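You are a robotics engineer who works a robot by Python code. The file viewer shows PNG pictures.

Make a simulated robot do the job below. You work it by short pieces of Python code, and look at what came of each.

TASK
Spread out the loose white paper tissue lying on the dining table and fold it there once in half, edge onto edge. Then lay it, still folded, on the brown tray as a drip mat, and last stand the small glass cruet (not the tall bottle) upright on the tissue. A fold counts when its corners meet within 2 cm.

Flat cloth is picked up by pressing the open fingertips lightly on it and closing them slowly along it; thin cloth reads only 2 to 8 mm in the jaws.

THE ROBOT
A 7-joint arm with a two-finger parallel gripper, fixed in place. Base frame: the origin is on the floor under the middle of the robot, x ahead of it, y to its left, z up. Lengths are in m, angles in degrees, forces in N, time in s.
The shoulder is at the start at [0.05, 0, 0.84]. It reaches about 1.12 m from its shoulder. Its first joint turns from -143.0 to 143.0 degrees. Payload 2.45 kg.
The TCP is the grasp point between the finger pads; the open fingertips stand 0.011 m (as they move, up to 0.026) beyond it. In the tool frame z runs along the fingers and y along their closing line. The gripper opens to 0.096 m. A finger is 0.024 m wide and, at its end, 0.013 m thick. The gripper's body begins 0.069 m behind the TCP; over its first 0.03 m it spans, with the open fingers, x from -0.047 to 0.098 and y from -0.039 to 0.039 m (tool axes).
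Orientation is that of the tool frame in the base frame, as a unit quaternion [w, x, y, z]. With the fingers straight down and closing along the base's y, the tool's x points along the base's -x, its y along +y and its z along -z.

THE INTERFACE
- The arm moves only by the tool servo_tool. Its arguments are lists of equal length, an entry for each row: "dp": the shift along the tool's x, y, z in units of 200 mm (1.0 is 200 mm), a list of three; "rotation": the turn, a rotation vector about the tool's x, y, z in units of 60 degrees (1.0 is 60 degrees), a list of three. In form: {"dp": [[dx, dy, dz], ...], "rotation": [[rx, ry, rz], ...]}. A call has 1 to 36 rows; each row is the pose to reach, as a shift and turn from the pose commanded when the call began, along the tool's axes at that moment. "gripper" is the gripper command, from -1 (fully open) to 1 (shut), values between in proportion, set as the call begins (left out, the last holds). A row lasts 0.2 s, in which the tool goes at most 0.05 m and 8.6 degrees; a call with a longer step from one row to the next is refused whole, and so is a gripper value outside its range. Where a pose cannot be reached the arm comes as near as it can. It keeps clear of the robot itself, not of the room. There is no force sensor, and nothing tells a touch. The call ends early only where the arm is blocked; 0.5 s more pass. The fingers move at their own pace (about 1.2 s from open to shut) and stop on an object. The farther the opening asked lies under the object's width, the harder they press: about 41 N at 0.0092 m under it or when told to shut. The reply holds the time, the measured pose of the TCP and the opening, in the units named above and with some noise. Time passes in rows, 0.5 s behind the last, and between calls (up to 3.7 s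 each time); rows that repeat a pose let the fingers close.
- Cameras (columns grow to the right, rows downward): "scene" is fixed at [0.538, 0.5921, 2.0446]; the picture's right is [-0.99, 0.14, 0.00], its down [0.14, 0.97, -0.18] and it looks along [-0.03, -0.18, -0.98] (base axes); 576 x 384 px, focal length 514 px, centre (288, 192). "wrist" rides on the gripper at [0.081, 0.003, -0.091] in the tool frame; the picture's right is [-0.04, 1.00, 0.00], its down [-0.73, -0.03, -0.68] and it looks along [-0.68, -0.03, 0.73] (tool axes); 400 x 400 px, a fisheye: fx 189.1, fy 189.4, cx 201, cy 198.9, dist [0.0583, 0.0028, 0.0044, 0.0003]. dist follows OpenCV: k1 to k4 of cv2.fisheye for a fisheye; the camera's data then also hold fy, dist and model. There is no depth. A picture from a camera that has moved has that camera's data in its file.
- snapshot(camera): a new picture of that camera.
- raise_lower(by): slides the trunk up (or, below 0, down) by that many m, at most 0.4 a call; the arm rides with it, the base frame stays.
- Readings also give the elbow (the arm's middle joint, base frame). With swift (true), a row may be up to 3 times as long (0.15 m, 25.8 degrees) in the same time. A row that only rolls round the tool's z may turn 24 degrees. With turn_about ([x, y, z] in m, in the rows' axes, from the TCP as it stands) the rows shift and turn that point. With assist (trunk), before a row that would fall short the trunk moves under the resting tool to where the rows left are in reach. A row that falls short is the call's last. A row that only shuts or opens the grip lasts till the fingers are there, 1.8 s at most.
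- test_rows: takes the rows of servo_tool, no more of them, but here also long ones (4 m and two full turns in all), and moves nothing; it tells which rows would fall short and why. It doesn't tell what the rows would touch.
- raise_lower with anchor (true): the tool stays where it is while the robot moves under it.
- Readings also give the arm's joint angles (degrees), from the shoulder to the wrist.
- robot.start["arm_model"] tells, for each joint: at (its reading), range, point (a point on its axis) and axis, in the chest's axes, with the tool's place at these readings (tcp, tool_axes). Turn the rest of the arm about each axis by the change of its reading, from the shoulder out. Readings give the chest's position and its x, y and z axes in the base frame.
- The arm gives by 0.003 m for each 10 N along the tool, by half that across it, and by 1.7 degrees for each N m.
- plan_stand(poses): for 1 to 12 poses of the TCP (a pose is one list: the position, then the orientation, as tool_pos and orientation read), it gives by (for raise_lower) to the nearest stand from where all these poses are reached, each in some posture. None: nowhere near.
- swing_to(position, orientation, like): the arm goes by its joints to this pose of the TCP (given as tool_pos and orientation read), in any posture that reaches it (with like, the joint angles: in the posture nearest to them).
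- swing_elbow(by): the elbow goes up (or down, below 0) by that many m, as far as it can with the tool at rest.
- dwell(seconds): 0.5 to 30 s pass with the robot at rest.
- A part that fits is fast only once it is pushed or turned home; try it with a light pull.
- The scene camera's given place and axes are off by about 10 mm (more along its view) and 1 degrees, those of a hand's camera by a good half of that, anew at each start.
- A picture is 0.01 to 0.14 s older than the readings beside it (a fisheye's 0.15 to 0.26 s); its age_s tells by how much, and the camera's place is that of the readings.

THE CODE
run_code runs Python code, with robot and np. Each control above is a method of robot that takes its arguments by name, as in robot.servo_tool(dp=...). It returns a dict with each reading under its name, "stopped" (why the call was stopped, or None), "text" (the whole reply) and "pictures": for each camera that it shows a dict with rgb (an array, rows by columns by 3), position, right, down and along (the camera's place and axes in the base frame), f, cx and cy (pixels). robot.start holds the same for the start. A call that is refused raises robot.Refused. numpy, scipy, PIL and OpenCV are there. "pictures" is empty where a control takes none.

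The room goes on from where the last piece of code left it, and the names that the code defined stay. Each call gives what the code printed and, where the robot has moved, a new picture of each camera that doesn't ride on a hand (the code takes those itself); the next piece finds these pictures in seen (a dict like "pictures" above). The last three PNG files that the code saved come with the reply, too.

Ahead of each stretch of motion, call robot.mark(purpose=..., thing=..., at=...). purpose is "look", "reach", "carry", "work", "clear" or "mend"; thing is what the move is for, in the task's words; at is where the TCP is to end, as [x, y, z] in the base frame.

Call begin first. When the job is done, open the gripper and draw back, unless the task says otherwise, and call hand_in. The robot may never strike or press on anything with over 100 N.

Request:
begin()

```text
The code runs in /workdir/runs/start0.
time_s: 0.0
tool_pos: [0.2186, 0.3404, 1.2222]
orientation: [0.0, 0.0, 1.0, 0.0]
width: 0.0962
joint angles: [-52.9, 2.2, -4.7, 13.7, 10.6, 39.3, 59.1]
elbow: [0.1029, 0.1467, 1.4372]
trunk travel left (down, up): [-0.5, 0.14]
chest position: [0.0004, -0.0003, 0.9241]
chest axes: [[1.0, -0.0002, 0.0], [0.0002, 1.0, -0.0002], [0.0, 0.0002, 1.0]]
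at 0 s; pictures: scene
```

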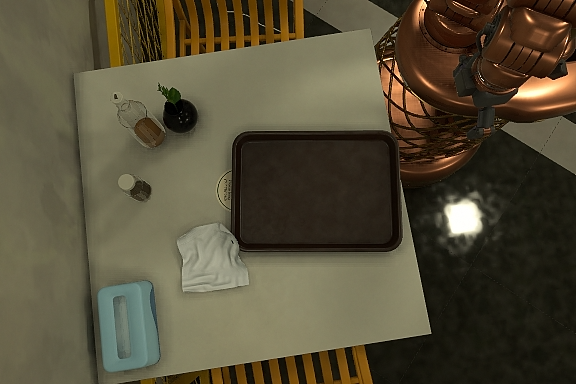

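```python
import numpy as np, cv2
from PIL import Image
s=robot.start
for k,v in s.items():
    if k!='pictures': print(k,v)
for k,v in s['pictures'].items():
    print(k,{a:b for a,b in v.items() if a!='rgb'})
rgb=s['pictures']['scene']['rgb']
Image.fromarray(rgb).resize((1728,1152),Image.LANCZOS).save('a.png')
Image.fromarray(rgb[160:320,100:280]).resize((1080,960),Image.BICUBIC).save('b.png')
w=robot.snapshot(camera='wrist')
print(w.keys())
print({a:b for a,b in w['pictures']['wrist'].items() if a!='rgb'})
Image.fromarray(w['pictures']['wrist']['rgb']).resize((800,800),Image.LANCZOS).save('c.png')
```

```text
stopped None
text time_s: 0.0
tool_pos: [0.2186, 0.3404, 1.2222]
orientation: [0.0, 0.0, 1.0, 0.0]
width: 0.0962
joint angles: [-52.9, 2.2, -4.7, 13.7, 10.6, 39.3, 59.1]
elbow: [0.1029, 0.1467, 1.4372]
trunk travel left (down, up): [-0.5, 0.14]
chest position: [0.0004, -0.0003, 0.9241]
chest axes: [[1.0, -0.0002, 0.0], [0.0002, 1.0, -0.0002], [0.0, 0.0002, 1.0]]
time_s 0.0
tool_pos [0.2186, 0.3404, 1.2222]
orientation [0.0, 0.0, 1.0, 0.0]
width 0.0962
joint angles [-52.9, 2.2, -4.7, 13.7, 10.6, 39.3, 59.1]
elbow [0.1029, 0.1467, 1.4372]
trunk travel left (down, up) [-0.5, 0.14]
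chest position [0.0004, -0.0003, 0.9241]
chest axes [[1.0, -0.0002, 0.0], [0.0002, 1.0, -0.0002], [0.0, 0.0002, 1.0]]
arm_model {'at': [-52.94, 2.19, -4.71, 13.73, 10.6, 39.34, 59.07], 'range': [[-141.0, 141.0], [-24.0, 37.0], [-36.0, 36.0], [-17.0, 37.0], [-164.0, 164.0], [-39.0, 39.0], [-172.0, 172.0]], 'point': [[0.05, -0.0002, -0.0849], [0.0549, 0.0062, 0.1392], [0.0599, 0.0223, 0.2775], [0.1008, 0.1447, 0.5134], [0.1324, 0.1975, 0.5461], [0.2183, 0.3408, 0.5076], [0.2183, 0.3408, 0.4476]], 'axis': [[0.0, 0.0002, -1.0], [-2.394, 1.808, 0.0005], [1.1974, 1.5855, -0.2285], [-3.1941, 2.3186, -0.6498], [0.4539, 0.757, 0.47], [-2.5729, 1.5428, 0.0], [0.0001, 0.0001, -1.0]], 'slides': [False, False, False, False, False, False, False], 'tcp': [0.2183, 0.3408, 0.296], 'tool_axes': [[-1.0, 0.0004, -0.0001], [0.0004, 1.0, 0.0001], [0.0001, 0.0001, -1.0]]}
scene {'position': array([0.538 , 0.5921, 2.0446]), 'right': array([-0.9903,  0.139 ,  0.    ]), 'down': array([ 0.1367,  0.9742, -0.1798]), 'along': array([-0.025 , -0.178 , -0.9837]), 'f': 513.5, 'cx': 288.0, 'cy': 192.0, 'age_s': 0.041}
wrist {'position': array([0.1377, 0.3439, 1.3113]), 'right': array([0.0407, 0.9992, 0.0017]), 'down': array([ 0.7325, -0.031 ,  0.6802]), 'along': array([ 0.6796, -0.0264, -0.7331]), 'f': 189.1, 'cx': 201.0, 'cy': 198.9, 'fy': 189.4, 'dist': array([0.0583, 0.0028, 0.0044, 0.0003]), 'model': 'fisheye', 'age_s': 0.207}
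dict_keys(['stopped', 'text', 'taken', 'pictures'])
{'position': array([0.1377, 0.3439, 1.3113]), 'right': array([0.0407, 0.9992, 0.0017]), 'down': array([ 0.7325, -0.031 ,  0.6802]), 'along': array([ 0.6796, -0.0264, -0.7331]), 'f': 189.1, 'cx': 201.0, 'cy': 198.9, 'fy': 189.4, 'dist': array([0.0583, 0.0028, 0.0044, 0.0003]), 'model': 'fisheye', 'age_s': 0.207}
at 0 s; pictures: a.png, b.png, c.png
```

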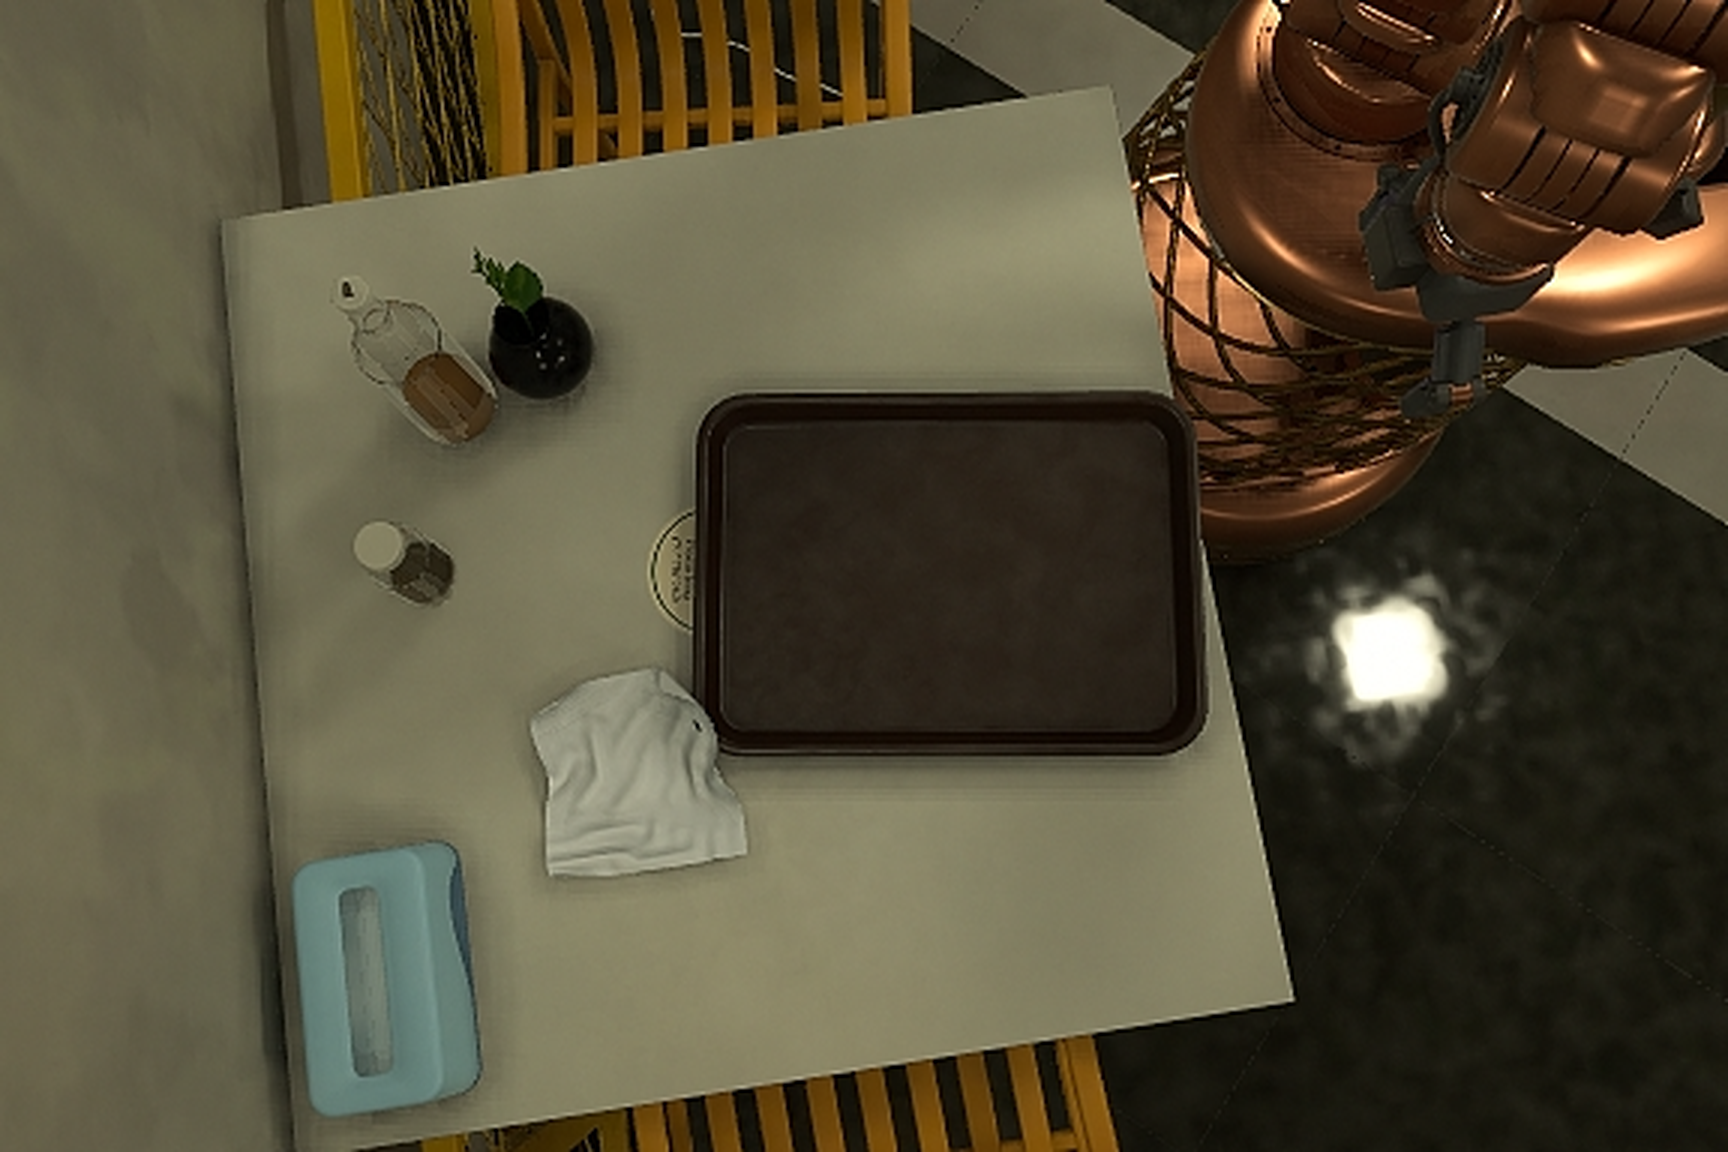

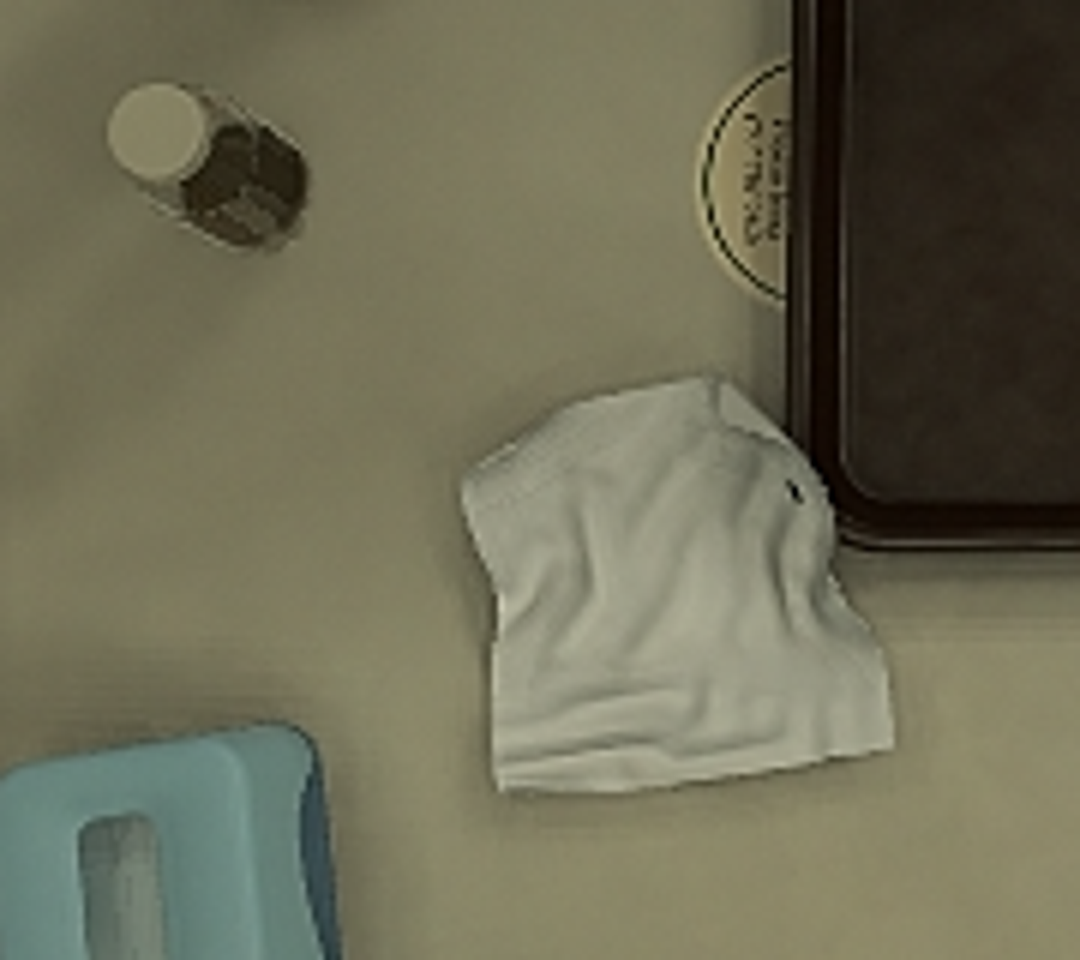

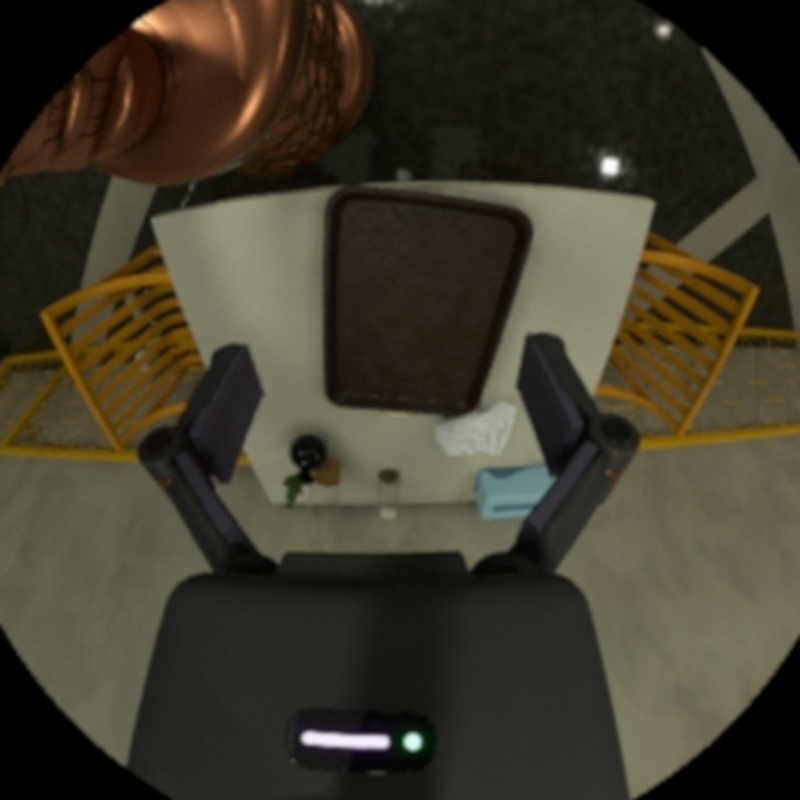

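```python
from scipy.spatial.transform import Rotation as Rot
def ray(c,u,v):
    if c.get('model')=='fisheye':
        x=(u-c['cx'])/c['f']; y=(v-c['cy'])/c['fy']
        td=np.hypot(x,y); k=c['dist']; t=td
        for _ in range(20):
            f=t*(1+k[0]*t**2+k[1]*t**4+k[2]*t**6+k[3]*t**8)-td
            d=1+3*k[0]*t**2+5*k[1]*t**4+7*k[2]*t**6+9*k[3]*t**8
            t-=f/d
        s_=np.sin(t)/max(td,1e-9)
        d=x*s_*np.array(c['right'])+y*s_*np.array(c['down'])+np.cos(t)*np.array(c['along'])
    else:
        d=(u-c['cx'])/c['f']*np.array(c['right'])+(v-c['cy'])/c['f']*np.array(c['down'])+np.array(c['along'])
    return np.array(c['position']),d/np.linalg.norm(d)
def proj(c,P):
    P=np.atleast_2d(np.array(P,float))-np.array(c['position'])
    x=P@c['right'];y=P@c['down'];z=P@c['along']
    if c.get('model')=='fisheye':
        r=np.hypot(x,y); t=np.arctan2(r,z);k=c['dist']
        td=t*(1+k[0]*t**2+k[1]*t**4+k[2]*t**6+k[3]*t**8)
        return np.stack([c['cx']+c['f']*td*x/np.maximum(r,1e-9),c['cy']+c['fy']*td*y/np.maximum(r,1e-9)],1)
    return np.stack([c['cx']+c['f']*x/z,c['cy']+c['f']*y/z],1)
def onz(c,u,v,z):
    o,d=ray(c,u,v); return o+d*(z-o[2])/d[2]
def tri(obs):
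    A=np.zeros((3,3));b=np.zeros(3);R=[]
    for c,u,v in obs:
        o,d=ray(c,u,v);M=np.eye(3)-np.outer(d,d);A+=M;b+=M@o;R.append((o,M))
    p=np.linalg.solve(A,b)
    return p,[round(float(np.linalg.norm(M@(p-o))),4) for o,M in R]
S0=s['pictures']['scene'];W0=w['pictures']['wrist']
def sc(u,v,k): return ((u+.5)/k-.5,(v+.5)/k-.5)
pairs={'c1':((1110,87),(153,217)),'c2':((1294,1000),(655,201)),'c3':((222,219),(272,503)),'tisA':((747,853),(516,405)),'tisB':((548,876),(506,452)),'cruet top':((380,546),(388,514)),'cruetbase':((428,575),(389,474))}
for k,(a,b) in pairs.items():
    print(k,tri([(S0,*sc(*a,3)),(W0,*sc(*b,2))]))
Image.fromarray(W0['rgb'][170:280,130:290]).resize((1280,880),Image.BICUBIC).save('c.png')
```

```text
c1 (array([ 0.23522426, -0.03204499,  0.79529981]), [0.0038, 0.0038])
c2 (array([0.23149981, 0.73676392, 0.77604268]), [0.0203, 0.0203])
c3 (array([ 1.01951238, -0.04577104,  0.77137273]), [0.0117, 0.0117])
tisA (array([0.63739176, 0.55998704, 0.79371098]), [0.0161, 0.0161])
tisB (array([0.79588202, 0.56083538, 0.78461802]), [0.0103, 0.0103])
cruet top (array([0.87573818, 0.29412958, 0.88507745]), [0.0121, 0.0121])
cruetbase (array([0.86908926, 0.29650765, 0.77970247]), [0.014, 0.014])
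at 0 s; pictures: c.png
```

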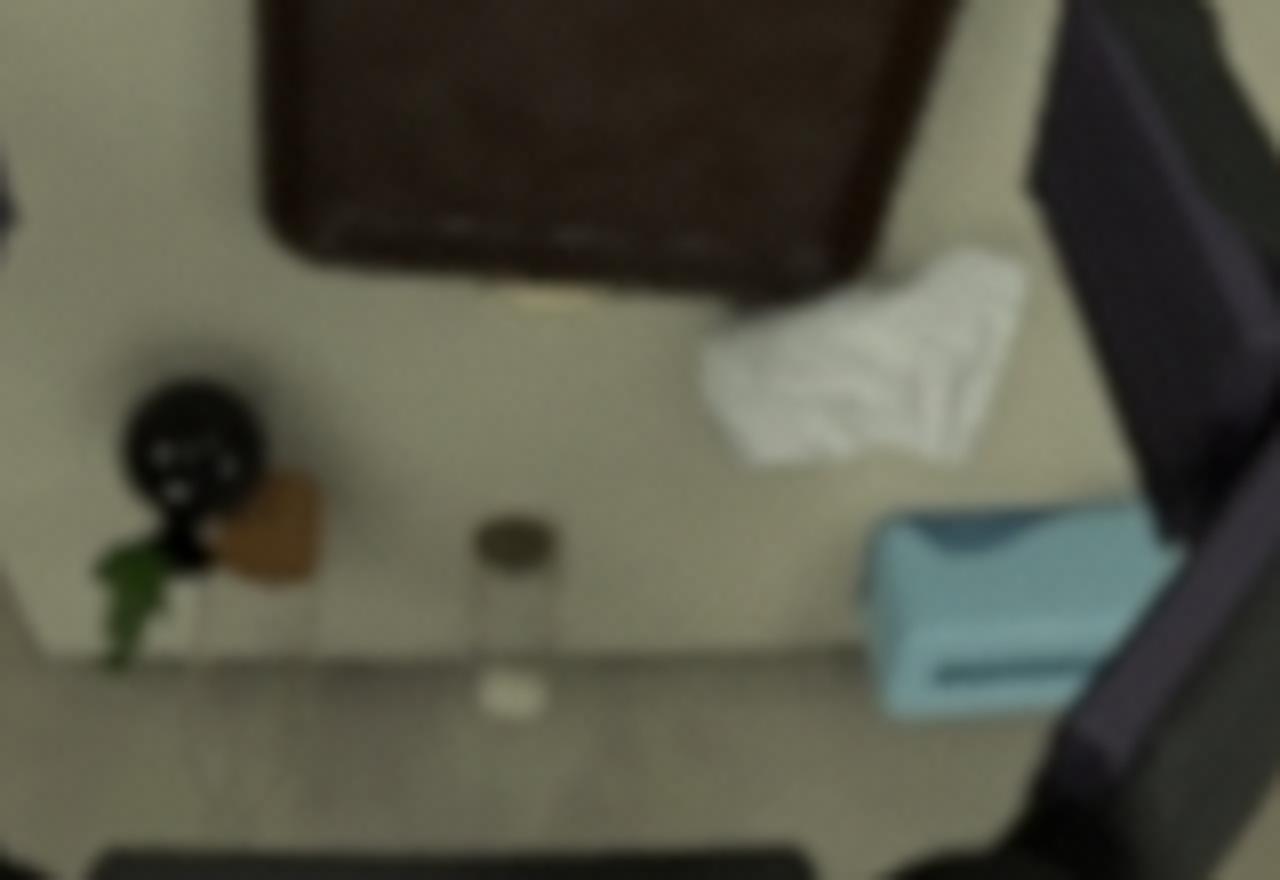

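```python
def avg(cam,n=8):
    ims=[];
    for i in range(n):
        r=robot.snapshot(camera=cam); c=r['pictures'][cam]; ims.append(c['rgb'].astype(np.float32))
    c=dict(c); c['rgb']=np.mean(ims,0); return c
def crop(c,u0,v0,u1,v1,k,name,lo=None,hi=None,gam=1):
    im=np.array(c['rgb'],np.float32)[v0:v1,u0:u1]
    im=cv2.resize(im,None,fx=k,fy=k,interpolation=cv2.INTER_CUBIC)
    lo=np.percentile(im,0.5) if lo is None else lo; hi=np.percentile(im,99.9) if hi is None else hi
    im=np.clip((im-lo)/(hi-lo),0,1)**gam*255
    Image.fromarray(im.astype(np.uint8)).save(name)
S0=avg('scene',12);W0=avg('wrist',12)
crop(S0,165,210,260,305,11,'a.png',lo=60)
crop(W0,205,190,270,240,16,'b.png',lo=60)
crop(S0,100,80,210,215,8,'c.png')
print(robot.snapshot(camera='scene')['taken'], robot.snapshot(camera='scene')['text'])
```

```text
taken
at 0 s; pictures: a.png, b.png, c.png
```

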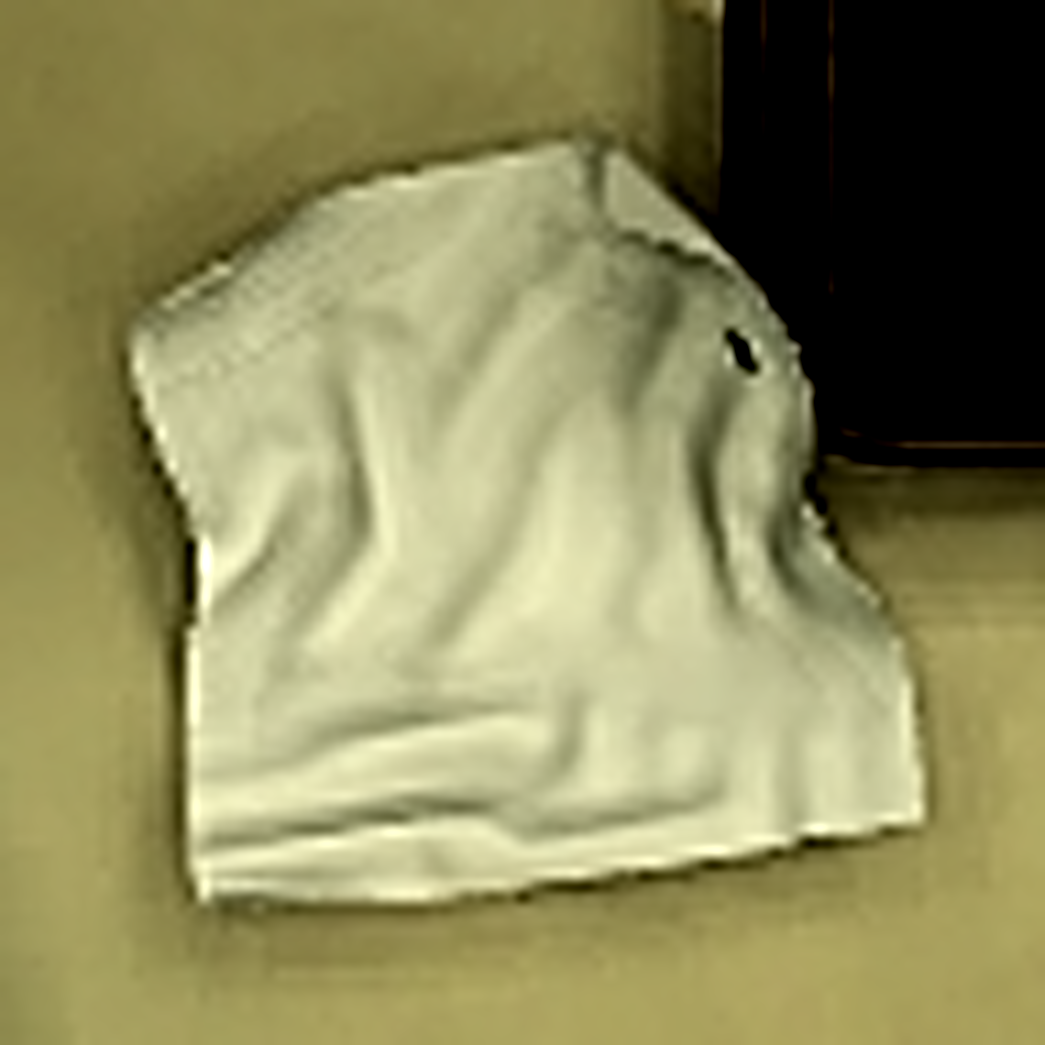

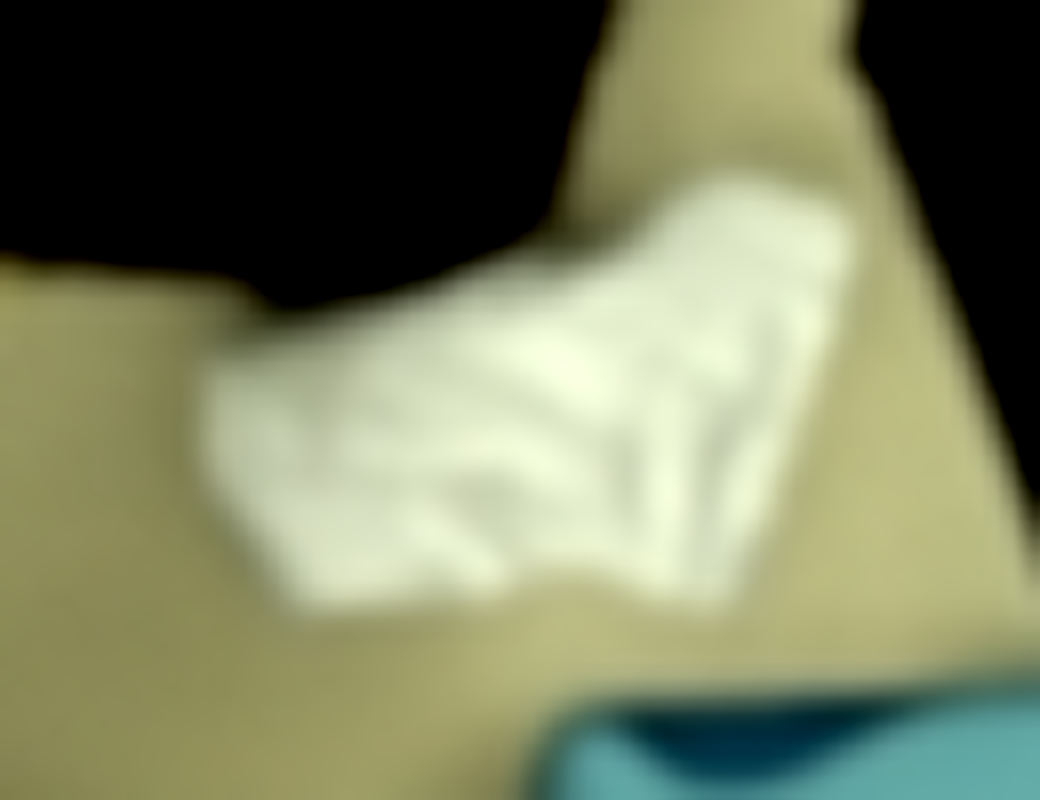

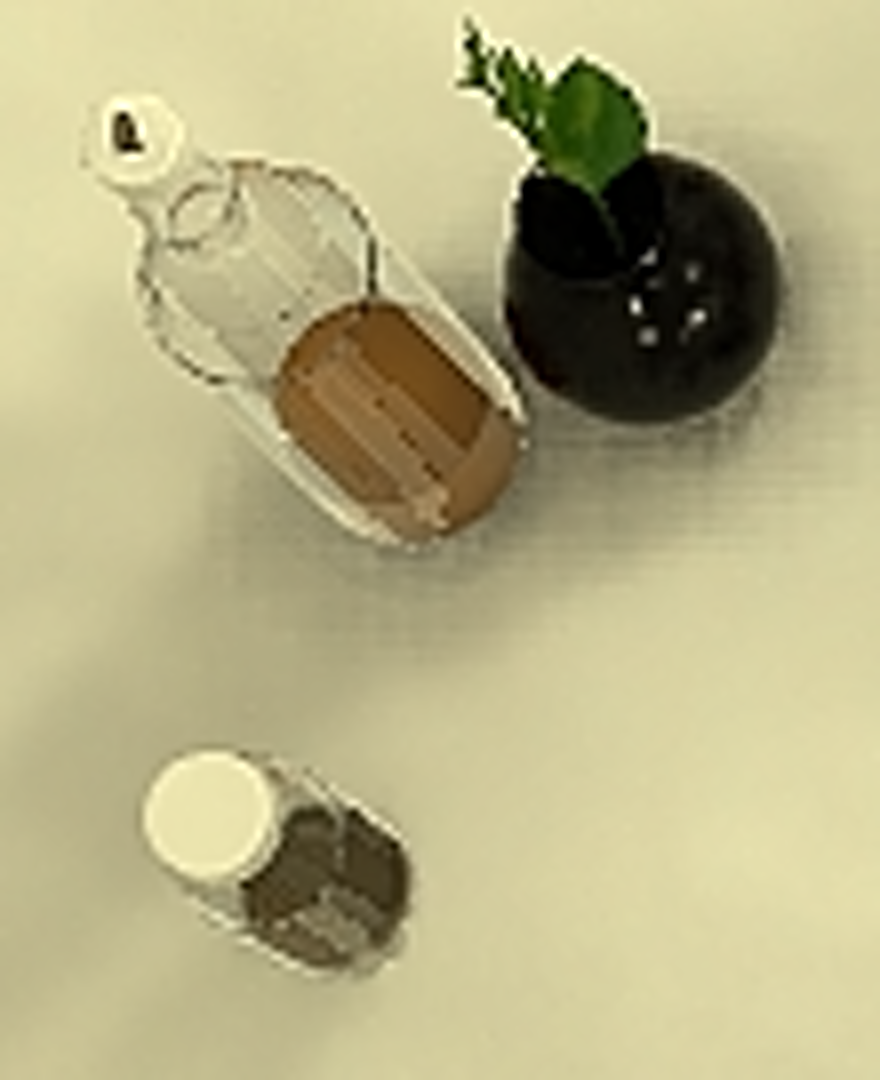

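```python
from scipy.spatial.transform import Slerp
def q2R(q): return Rot.from_quat([q[1],q[2],q[3],q[0]])
def R2q(R):
    q=R.as_quat(); return [float(q[3]),float(q[0]),float(q[1]),float(q[2])]
R0=q2R([0,0,1,0])
def ori(yaw=0,pitch=0,roll=0):
    # yaw about base z; pitch>0: fingertips point toward the heading (+x at yaw 0); roll>0: fingertips toward left
    return Rot.from_euler('z',yaw,degrees=True)*Rot.from_euler('y',-pitch,degrees=True)*Rot.from_euler('x',roll,degrees=True)*R0
cmd={'p':np.array(s['tool_pos']),'R':q2R(s['orientation'])}
def torows(poses):
    dp=[];ro=[]
    for p,R in poses:
        dp.append((cmd['R'].inv().apply(np.array(p)-cmd['p'])/0.2).tolist())
        ro.append(((cmd['R'].inv()*R).as_rotvec(degrees=True)/60).tolist())
    return dp,ro
def test(poses):
    dp,ro=torows(poses); r=robot.test_rows(dp=dp,rotation=ro); return r
ZT=0.775
for n,(u,v) in {'A':(925,820),'B':(200,900),'C':(130,335),'D1':(590,140),'Dear':(605,228),'E':(800,350)}.items():
    uu,vv=sc(u,v,11); print(n,onz(S0,165+uu,210+vv,ZT).round(3))
for p in [(0.64,0.57,0.79),(0.8,0.57,0.79),(0.8,0.43,0.79),(0.87,0.29,0.85),(0.4,0.68,0.79),(0.45,0.3,0.8)]:
    for yaw in (0,45,90,-45):
        r=robot.plan_stand(poses=[list(p)+R2q(ori(yaw))]); print(p,yaw,r['text'])
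```

```text
A [0.632 0.575 0.775]
B [0.793 0.57  0.775]
C [0.796 0.443 0.775]
D1 [0.688 0.414 0.775]
Dear [0.687 0.434 0.775]
E [0.647 0.468 0.775]
(0.64, 0.57, 0.79) 0 by: None
(0.64, 0.57, 0.79) 45 by: None
(0.64, 0.57, 0.79) 90 by: None
(0.64, 0.57, 0.79) -45 by: None
(0.8, 0.57, 0.79) 0 by: None
(0.8, 0.57, 0.79) 45 by: None
(0.8, 0.57, 0.79) 90 by: None
(0.8, 0.57, 0.79) -45 by: None
(0.8, 0.43, 0.79) 0 by: None
(0.8, 0.43, 0.79) 45 by: None
(0.8, 0.43, 0.79) 90 by: None
(0.8, 0.43, 0.79) -45 by: None
(0.87, 0.29, 0.85) 0 by: None
(0.87, 0.29, 0.85) 45 by: None
(0.87, 0.29, 0.85) 90 by: None
(0.87, 0.29, 0.85) -45 by: None
(0.4, 0.68, 0.79) 0 by: None
(0.4, 0.68, 0.79) 45 by: None
(0.4, 0.68, 0.79) 90 by: None
(0.4, 0.68, 0.79) -45 by: None
(0.45, 0.3, 0.8) 0 by: 0.0
(0.45, 0.3, 0.8) 45 by: 0.0
(0.45, 0.3, 0.8) 90 by: 0.0
(0.45, 0.3, 0.8) -45 by: 0.0
at 0 s; pictures: scene
```

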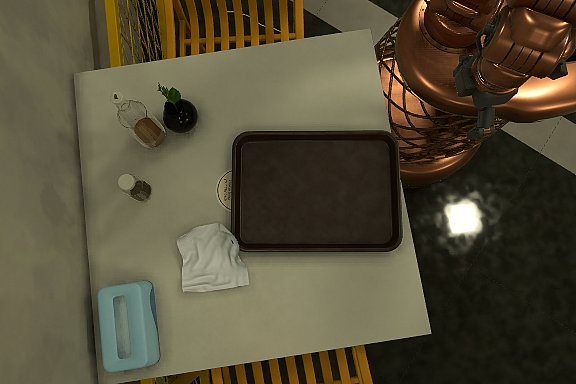

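```python
import time
t0=time.time()
def az(p): return np.degrees(np.arctan2(p[1],p[0]-0.05))
for p in [(0.4,0.6,0.79),(0.5,0.58,0.79),(0.55,0.6,0.79),(0.64,0.57,0.79),(0.69,0.43,0.79),(0.8,0.57,0.79),(0.8,0.43,0.79),(0.87,0.29,0.85),(0.55,0.3,0.8),(0.6,0.3,0.8)]:
    out=[]
    for pit in (0,10,20,30,40,50,60,75,90):
        r=robot.plan_stand(poses=[list(p)+R2q(ori(az(p),pit))]); out.append((pit,r.get('by')))
    print(p,round(np.hypot(p[0]-.05,p[1]),3),out)
print(time.time()-t0)
print(r)
```

```text
(0.4, 0.6, 0.79) 0.695 [(0, 0.0), (10, 0.0), (20, 0.0), (30, 0.0), (40, 0.0), (50, 0.0), (60, 0.0), (75, 0.0), (90, 0.0)]
(0.5, 0.58, 0.79) 0.734 [(0, 0.1), (10, 0.0), (20, 0.0), (30, 0.0), (40, 0.0), (50, 0.0), (60, 0.0), (75, 0.0), (90, 0.0)]
(0.55, 0.6, 0.79) 0.781 [(0, None), (10, 0.1), (20, 0.0), (30, 0.0), (40, 0.0), (50, 0.0), (60, 0.0), (75, 0.0), (90, 0.0)]
(0.64, 0.57, 0.79) 0.82 [(0, None), (10, None), (20, 0.1), (30, 0.0), (40, 0.0), (50, 0.0), (60, 0.0), (75, 0.0), (90, 0.0)]
(0.69, 0.43, 0.79) 0.771 [(0, None), (10, 0.1), (20, 0.0), (30, 0.0), (40, 0.0), (50, 0.0), (60, 0.0), (75, 0.0), (90, 0.0)]
(0.8, 0.57, 0.79) 0.942 [(0, None), (10, None), (20, None), (30, None), (40, None), (50, 0.0), (60, 0.0), (75, 0.0), (90, 0.0)]
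(0.8, 0.43, 0.79) 0.865 [(0, None), (10, None), (20, None), (30, 0.1), (40, 0.1), (50, 0.0), (60, 0.0), (75, 0.0), (90, 0.0)]
(0.87, 0.29, 0.85) 0.87 [(0, None), (10, None), (20, None), (30, 0.1), (40, 0.1), (50, 0.0), (60, 0.0), (75, 0.0), (90, 0.0)]
(0.55, 0.3, 0.8) 0.583 [(0, 0.0), (10, 0.0), (20, 0.0), (30, 0.0), (40, 0.0), (50, 0.0), (60, 0.0), (75, 0.1), (90, 0.1)]
(0.6, 0.3, 0.8) 0.626 [(0, 0.0), (10, 0.0), (20, 0.0), (30, 0.0), (40, 0.0), (50, 0.0), (60, 0.0), (75, 0.0), (90, 0.0)]
17.11731219291687
{'stopped': None, 'text': 'by: 0.0', 'by': 0.0, 'pictures': {}}
at 0 s; pictures: scene
```

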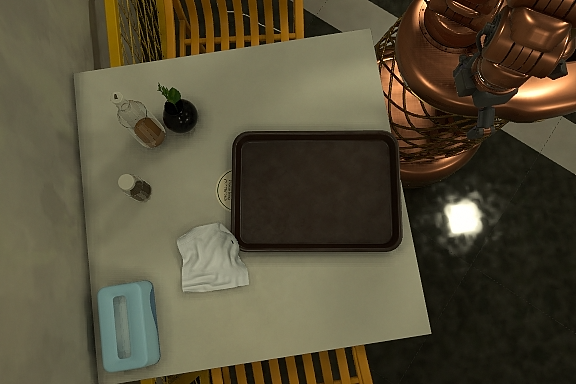

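```python
def topview(c,x0,x1,y0,y1,z,res,name=None,grid=0.05,lo=None,hi=None,marks=()):
    # picture: right = -x, down = +y (like the scene camera)
    xs=np.arange(x1,x0,-res); ys=np.arange(y0,y1,res)
    X,Y=np.meshgrid(xs,ys); P=np.stack([X.ravel(),Y.ravel(),np.full(X.size,z)],1)
    uv=proj(c,P).astype(np.float32)
    im=cv2.remap(np.array(c['rgb'],np.float32),uv[:,0].reshape(X.shape),uv[:,1].reshape(X.shape),cv2.INTER_CUBIC)
    lo=np.percentile(im,0.5) if lo is None else lo; hi=np.percentile(im,99.9) if hi is None else hi
    im=(np.clip((im-lo)/(hi-lo),0,1)*255).astype(np.uint8).copy()
    if grid:
        ov=im.copy()
        for x in np.arange(np.ceil(x0/grid)*grid,x1,grid):
            u=int(round((x1-x)/res)); cv2.line(ov,(u,0),(u,im.shape[0]),(0,160,255),1); cv2.putText(im,'%.2f'%x,(u+2,12),0,0.42,(255,60,60),1);cv2.putText(ov,'%.2f'%x,(u+2,12),0,0.42,(255,60,60),1)
        for y in np.arange(np.ceil(y0/grid)*grid,y1,grid):
            v=int(round((y-y0)/res)); cv2.line(ov,(0,v),(im.shape[1],v),(0,160,255),1); cv2.putText(im,'%.2f'%y,(2,v-2),0,0.42,(255,60,60),1);cv2.putText(ov,'%.2f'%y,(2,v-2),0,0.42,(255,60,60),1)
        im=cv2.addWeighted(im,0.65,ov,0.35,0)
    for m in marks:
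        cv2.drawMarker(im,(int(round((x1-m[0])/res)),int(round((m[1]-y0)/res))),(255,0,0),cv2.MARKER_CROSS,10,1)
    if name: Image.fromarray(im).save(name)
    return im
topview(S0,0.15,1.08,-0.1,0.82,0.775,0.0009,'a.png',hi=190)
print(proj(S0,[s['tool_pos'],W0['position']])*3)
for p in [(0.3,0.09,0.79),(0.35,0.09,0.79),(0.4,0.09,0.79),(0.5,0.09,0.79),(0.6,0.09,0.79),(0.5,0.0,0.79),(0.5,0.09,1.0)]:
    out=[]
    for yaw,pit in ((0,0),(90,0),(-90,0),(0,30),(0,-30)):
        r=robot.plan_stand(poses=[list(p)+R2q(ori(yaw,pit))]); out.append((yaw,pit,r.get('by')))
    print(p,out)
```

```text
[[1366.87232407  323.95098608]
 [1582.90253991  248.90382749]]
(0.3, 0.09, 0.79) [(0, 0, -0.2), (90, 0, -0.2), (-90, 0, -0.2), (0, 30, -0.3), (0, -30, 0.0)]
(0.35, 0.09, 0.79) [(0, 0, -0.1), (90, 0, -0.1), (-90, 0, -0.1), (0, 30, -0.3), (0, -30, 0.0)]
(0.4, 0.09, 0.79) [(0, 0, 0.0), (90, 0, 0.0), (-90, 0, 0.0), (0, 30, -0.2), (0, -30, 0.0)]
(0.5, 0.09, 0.79) [(0, 0, 0.0), (90, 0, 0.0), (-90, 0, 0.0), (0, 30, -0.1), (0, -30, 0.0)]
(0.6, 0.09, 0.79) [(0, 0, 0.0), (90, 0, 0.0), (-90, 0, 0.0), (0, 30, 0.0), (0, -30, 0.0)]
(0.5, 0.0, 0.79) [(0, 0, 0.0), (90, 0, 0.0), (-90, 0, 0.0), (0, 30, -0.1), (0, -30, 0.0)]
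(0.5, 0.09, 1.0) [(0, 0, 0.0), (90, 0, 0.0), (-90, 0, 0.0), (0, 30, 0.0), (0, -30, 0.0)]
at 0 s; pictures: scene, a.png
```

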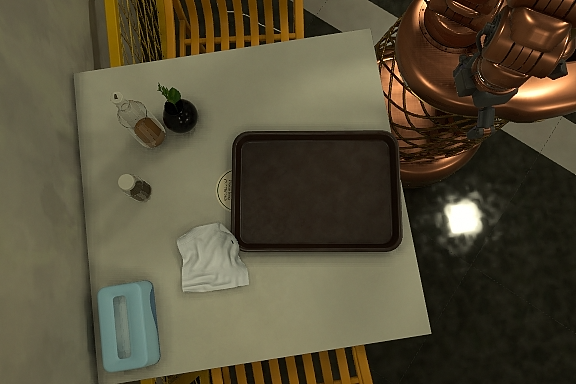

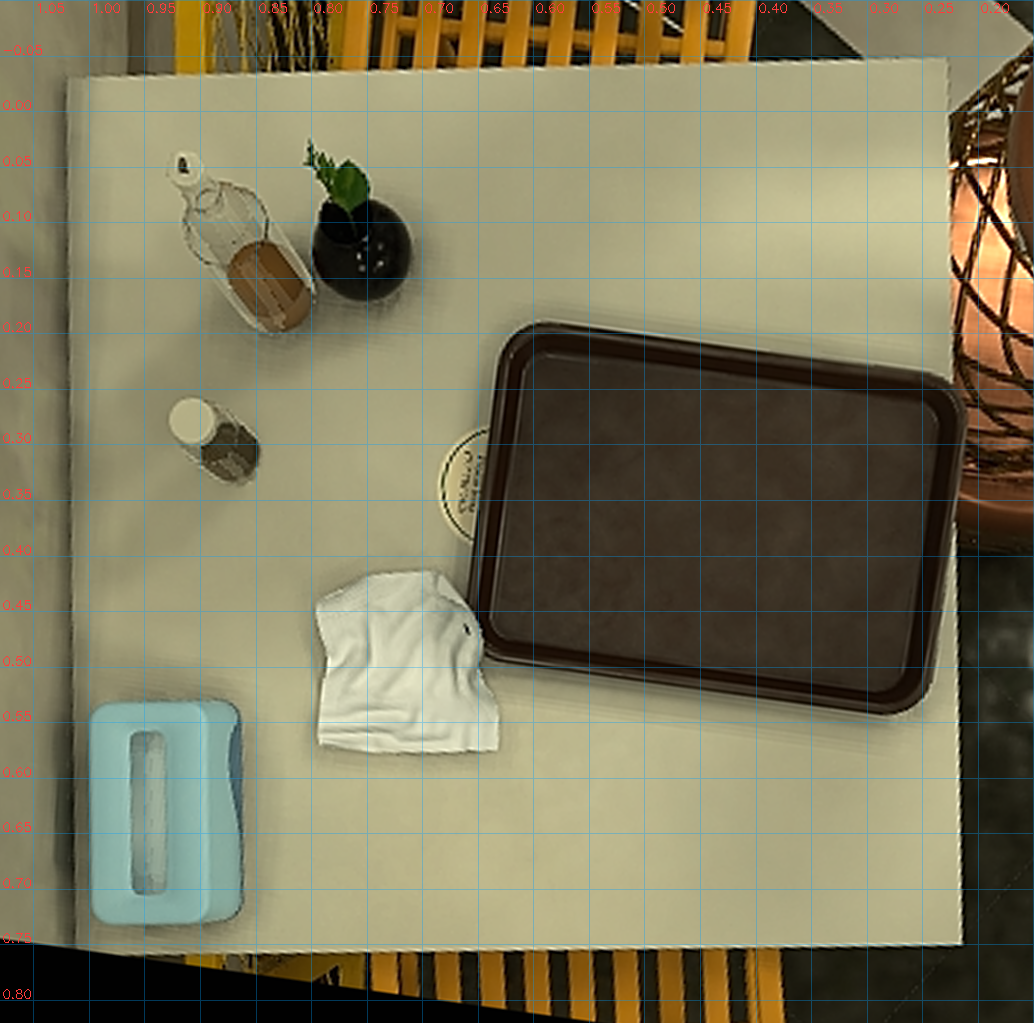

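```python
from scipy.interpolate import CubicSpline, PchipInterpolator
from scipy.spatial.transform import RotationSpline
LOG=[]
def path(wps,vmax=0.04,wmax=7.0,ease=True,nmin=1):
    # smooth path from the commanded pose through waypoints [(p,R),...]
    P=[cmd['p']]+[np.array(w[0],float) for w in wps]; Rs=[cmd['R']]+[w[1] for w in wps]
    d=[max(np.linalg.norm(P[i+1]-P[i])/vmax,np.degrees((Rs[i].inv()*Rs[i+1]).magnitude())/wmax,1e-3) for i in range(len(wps))]
    T=np.r_[0,np.cumsum(d)]
    fp=PchipInterpolator(T,np.array(P)); fr=Slerp(T,Rot.concatenate(Rs))
    n=max(nmin,int(np.ceil(T[-1]*(1.25 if ease else 1))))
    while True:
        u=np.arange(1,n+1)/n
        if ease:
            a=0.2; v=1/(1-a)
            u=np.where(u<a,v*u*u/(2*a),np.where(u>1-a,1-v*(1-u)**2/(2*a),v*(u-a/2)))
        t=np.clip(u*T[-1],0,T[-1]); out=[(fp(x),fr(x)) for x in t]
        pr=[(cmd['p'],cmd['R'])]+out
        if max(np.linalg.norm(pr[i+1][0]-pr[i][0]) for i in range(n))<0.049 and max(np.degrees((pr[i][1].inv()*pr[i+1][1]).magnitude()) for i in range(n))<8.4: return out
        n+=1
def gw(width): return float(np.clip(1-2*width/0.096,-1,1))
def run(poses,width=None,grip=None,check=True,**kw):
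    global last
    dp,ro=torows(poses)
    a=dict(dp=dp,rotation=ro,**kw)
    if width is not None: a['gripper']=gw(width)
    if grip is not None: a['gripper']=grip
    r=robot.servo_tool(**a); last=r
    cmd['p']=np.array(poses[-1][0],float); cmd['R']=poses[-1][1]
    e=np.array(r['tool_pos'])-cmd['p']; ea=(q2R(r['orientation'])*cmd['R'].inv()).as_rotvec(degrees=True)
    print('t',r['time_s'],'rows',len(poses),'pos',r['tool_pos'],'err mm',(e*1000).round(1),'ang',ea.round(2),'w',r['width'],'stopped',r['stopped'],'j',r['joint angles'])
    LOG.append(r['text'])
    return r
WP=[]
def wshot(n=6):
    c=avg('wrist',n); c['tcp']=np.array(last['tool_pos']); c['R']=q2R(last['orientation']); c['w']=last['width']; WP.append(c); return c
last=s; W0['tcp']=np.array(s['tool_pos']);W0['R']=q2R(s['orientation']);W0['w']=s['width'];WP.append(W0)
p1=path([((0.46,0.39,1.02),ori(20,8))])
print(test(p1)['text'])
print(test([((0.46,0.39,1.02),ori(20,8)),((0.63,0.43,0.88),ori(33,18)),((0.68,0.43,0.79),ori(33,18))])['text'])
```

```text
every row is in reach
every row is in reach
at 0 s; pictures: scene
```

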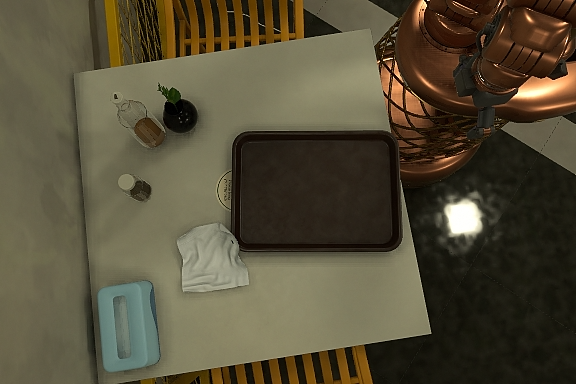

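```python
robot.mark(purpose='reach',thing='white paper tissue',at=[0.68,0.43,0.79])
run(p1,width=0.06)
W1=wshot()
crop(W1,0,0,400,400,3,'a.png')
```

```text
t 2.4 rows 10 pos [0.4612, 0.3895, 1.0173] err mm [ 1.2 -0.5 -2.7] ang [-0.21  0.51 -0.15] w 0.06 stopped None j [-45.0, 9.4, -0.1, 17.0, -3.2, 25.6, 25.8]
at 2 s; pictures: scene, a.png
```

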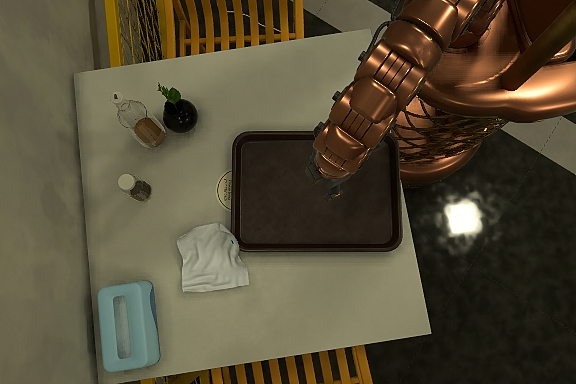

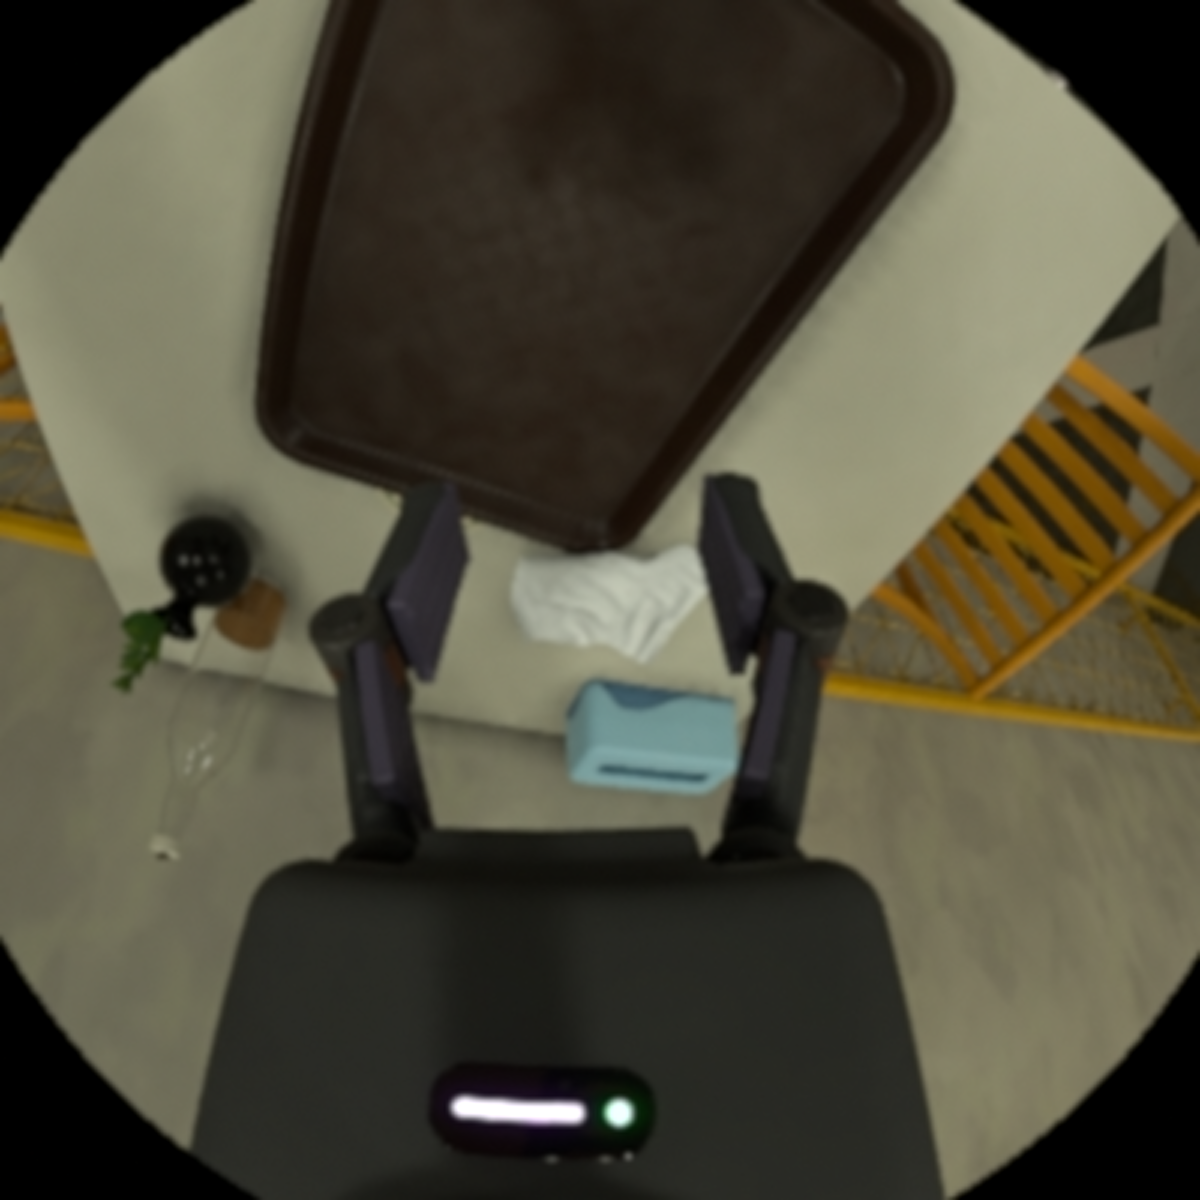

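```python
def avg(cam,n=8):
    cs=[robot.snapshot(camera=cam)['pictures'][cam] for i in range(n)]
    c=dict(cs[-1]); c['rgb']=np.mean([x['rgb'].astype(np.float32) for x in cs],0)
    for k in ('position','right','down','along'):
        c[k]=np.mean([x[k] for x in cs],0)
    c['spread']=np.std([x['position'] for x in cs],0)
    return c
print(W1['position'],avg('wrist',4)['position'])
run(path([((0.665,0.44,0.875),ori(33,16))]),width=0.04)
W2=wshot()
print(W2['position'],W2['spread'])
crop(W2,0,0,400,400,3,'a.png')
crop(W2,110,110,310,270,6,'b.png',lo=50)
```

```text
[0.3721 0.3614 1.0961] [0.3721 0.3614 1.0961]
t 4.7 rows 9 pos [0.6656, 0.4408, 0.8737] err mm [ 0.6  0.8 -1.3] ang [ 0.02  0.19 -0.14] w 0.0403 stopped None j [-40.9, 21.2, 3.4, 7.7, -3.6, 23.2, 2.2]
[0.5783 0.3877 0.9374] [0.00000000e+00 0.00000000e+00 1.11022302e-16]
at 5 s; pictures: scene, a.png, b.png
```

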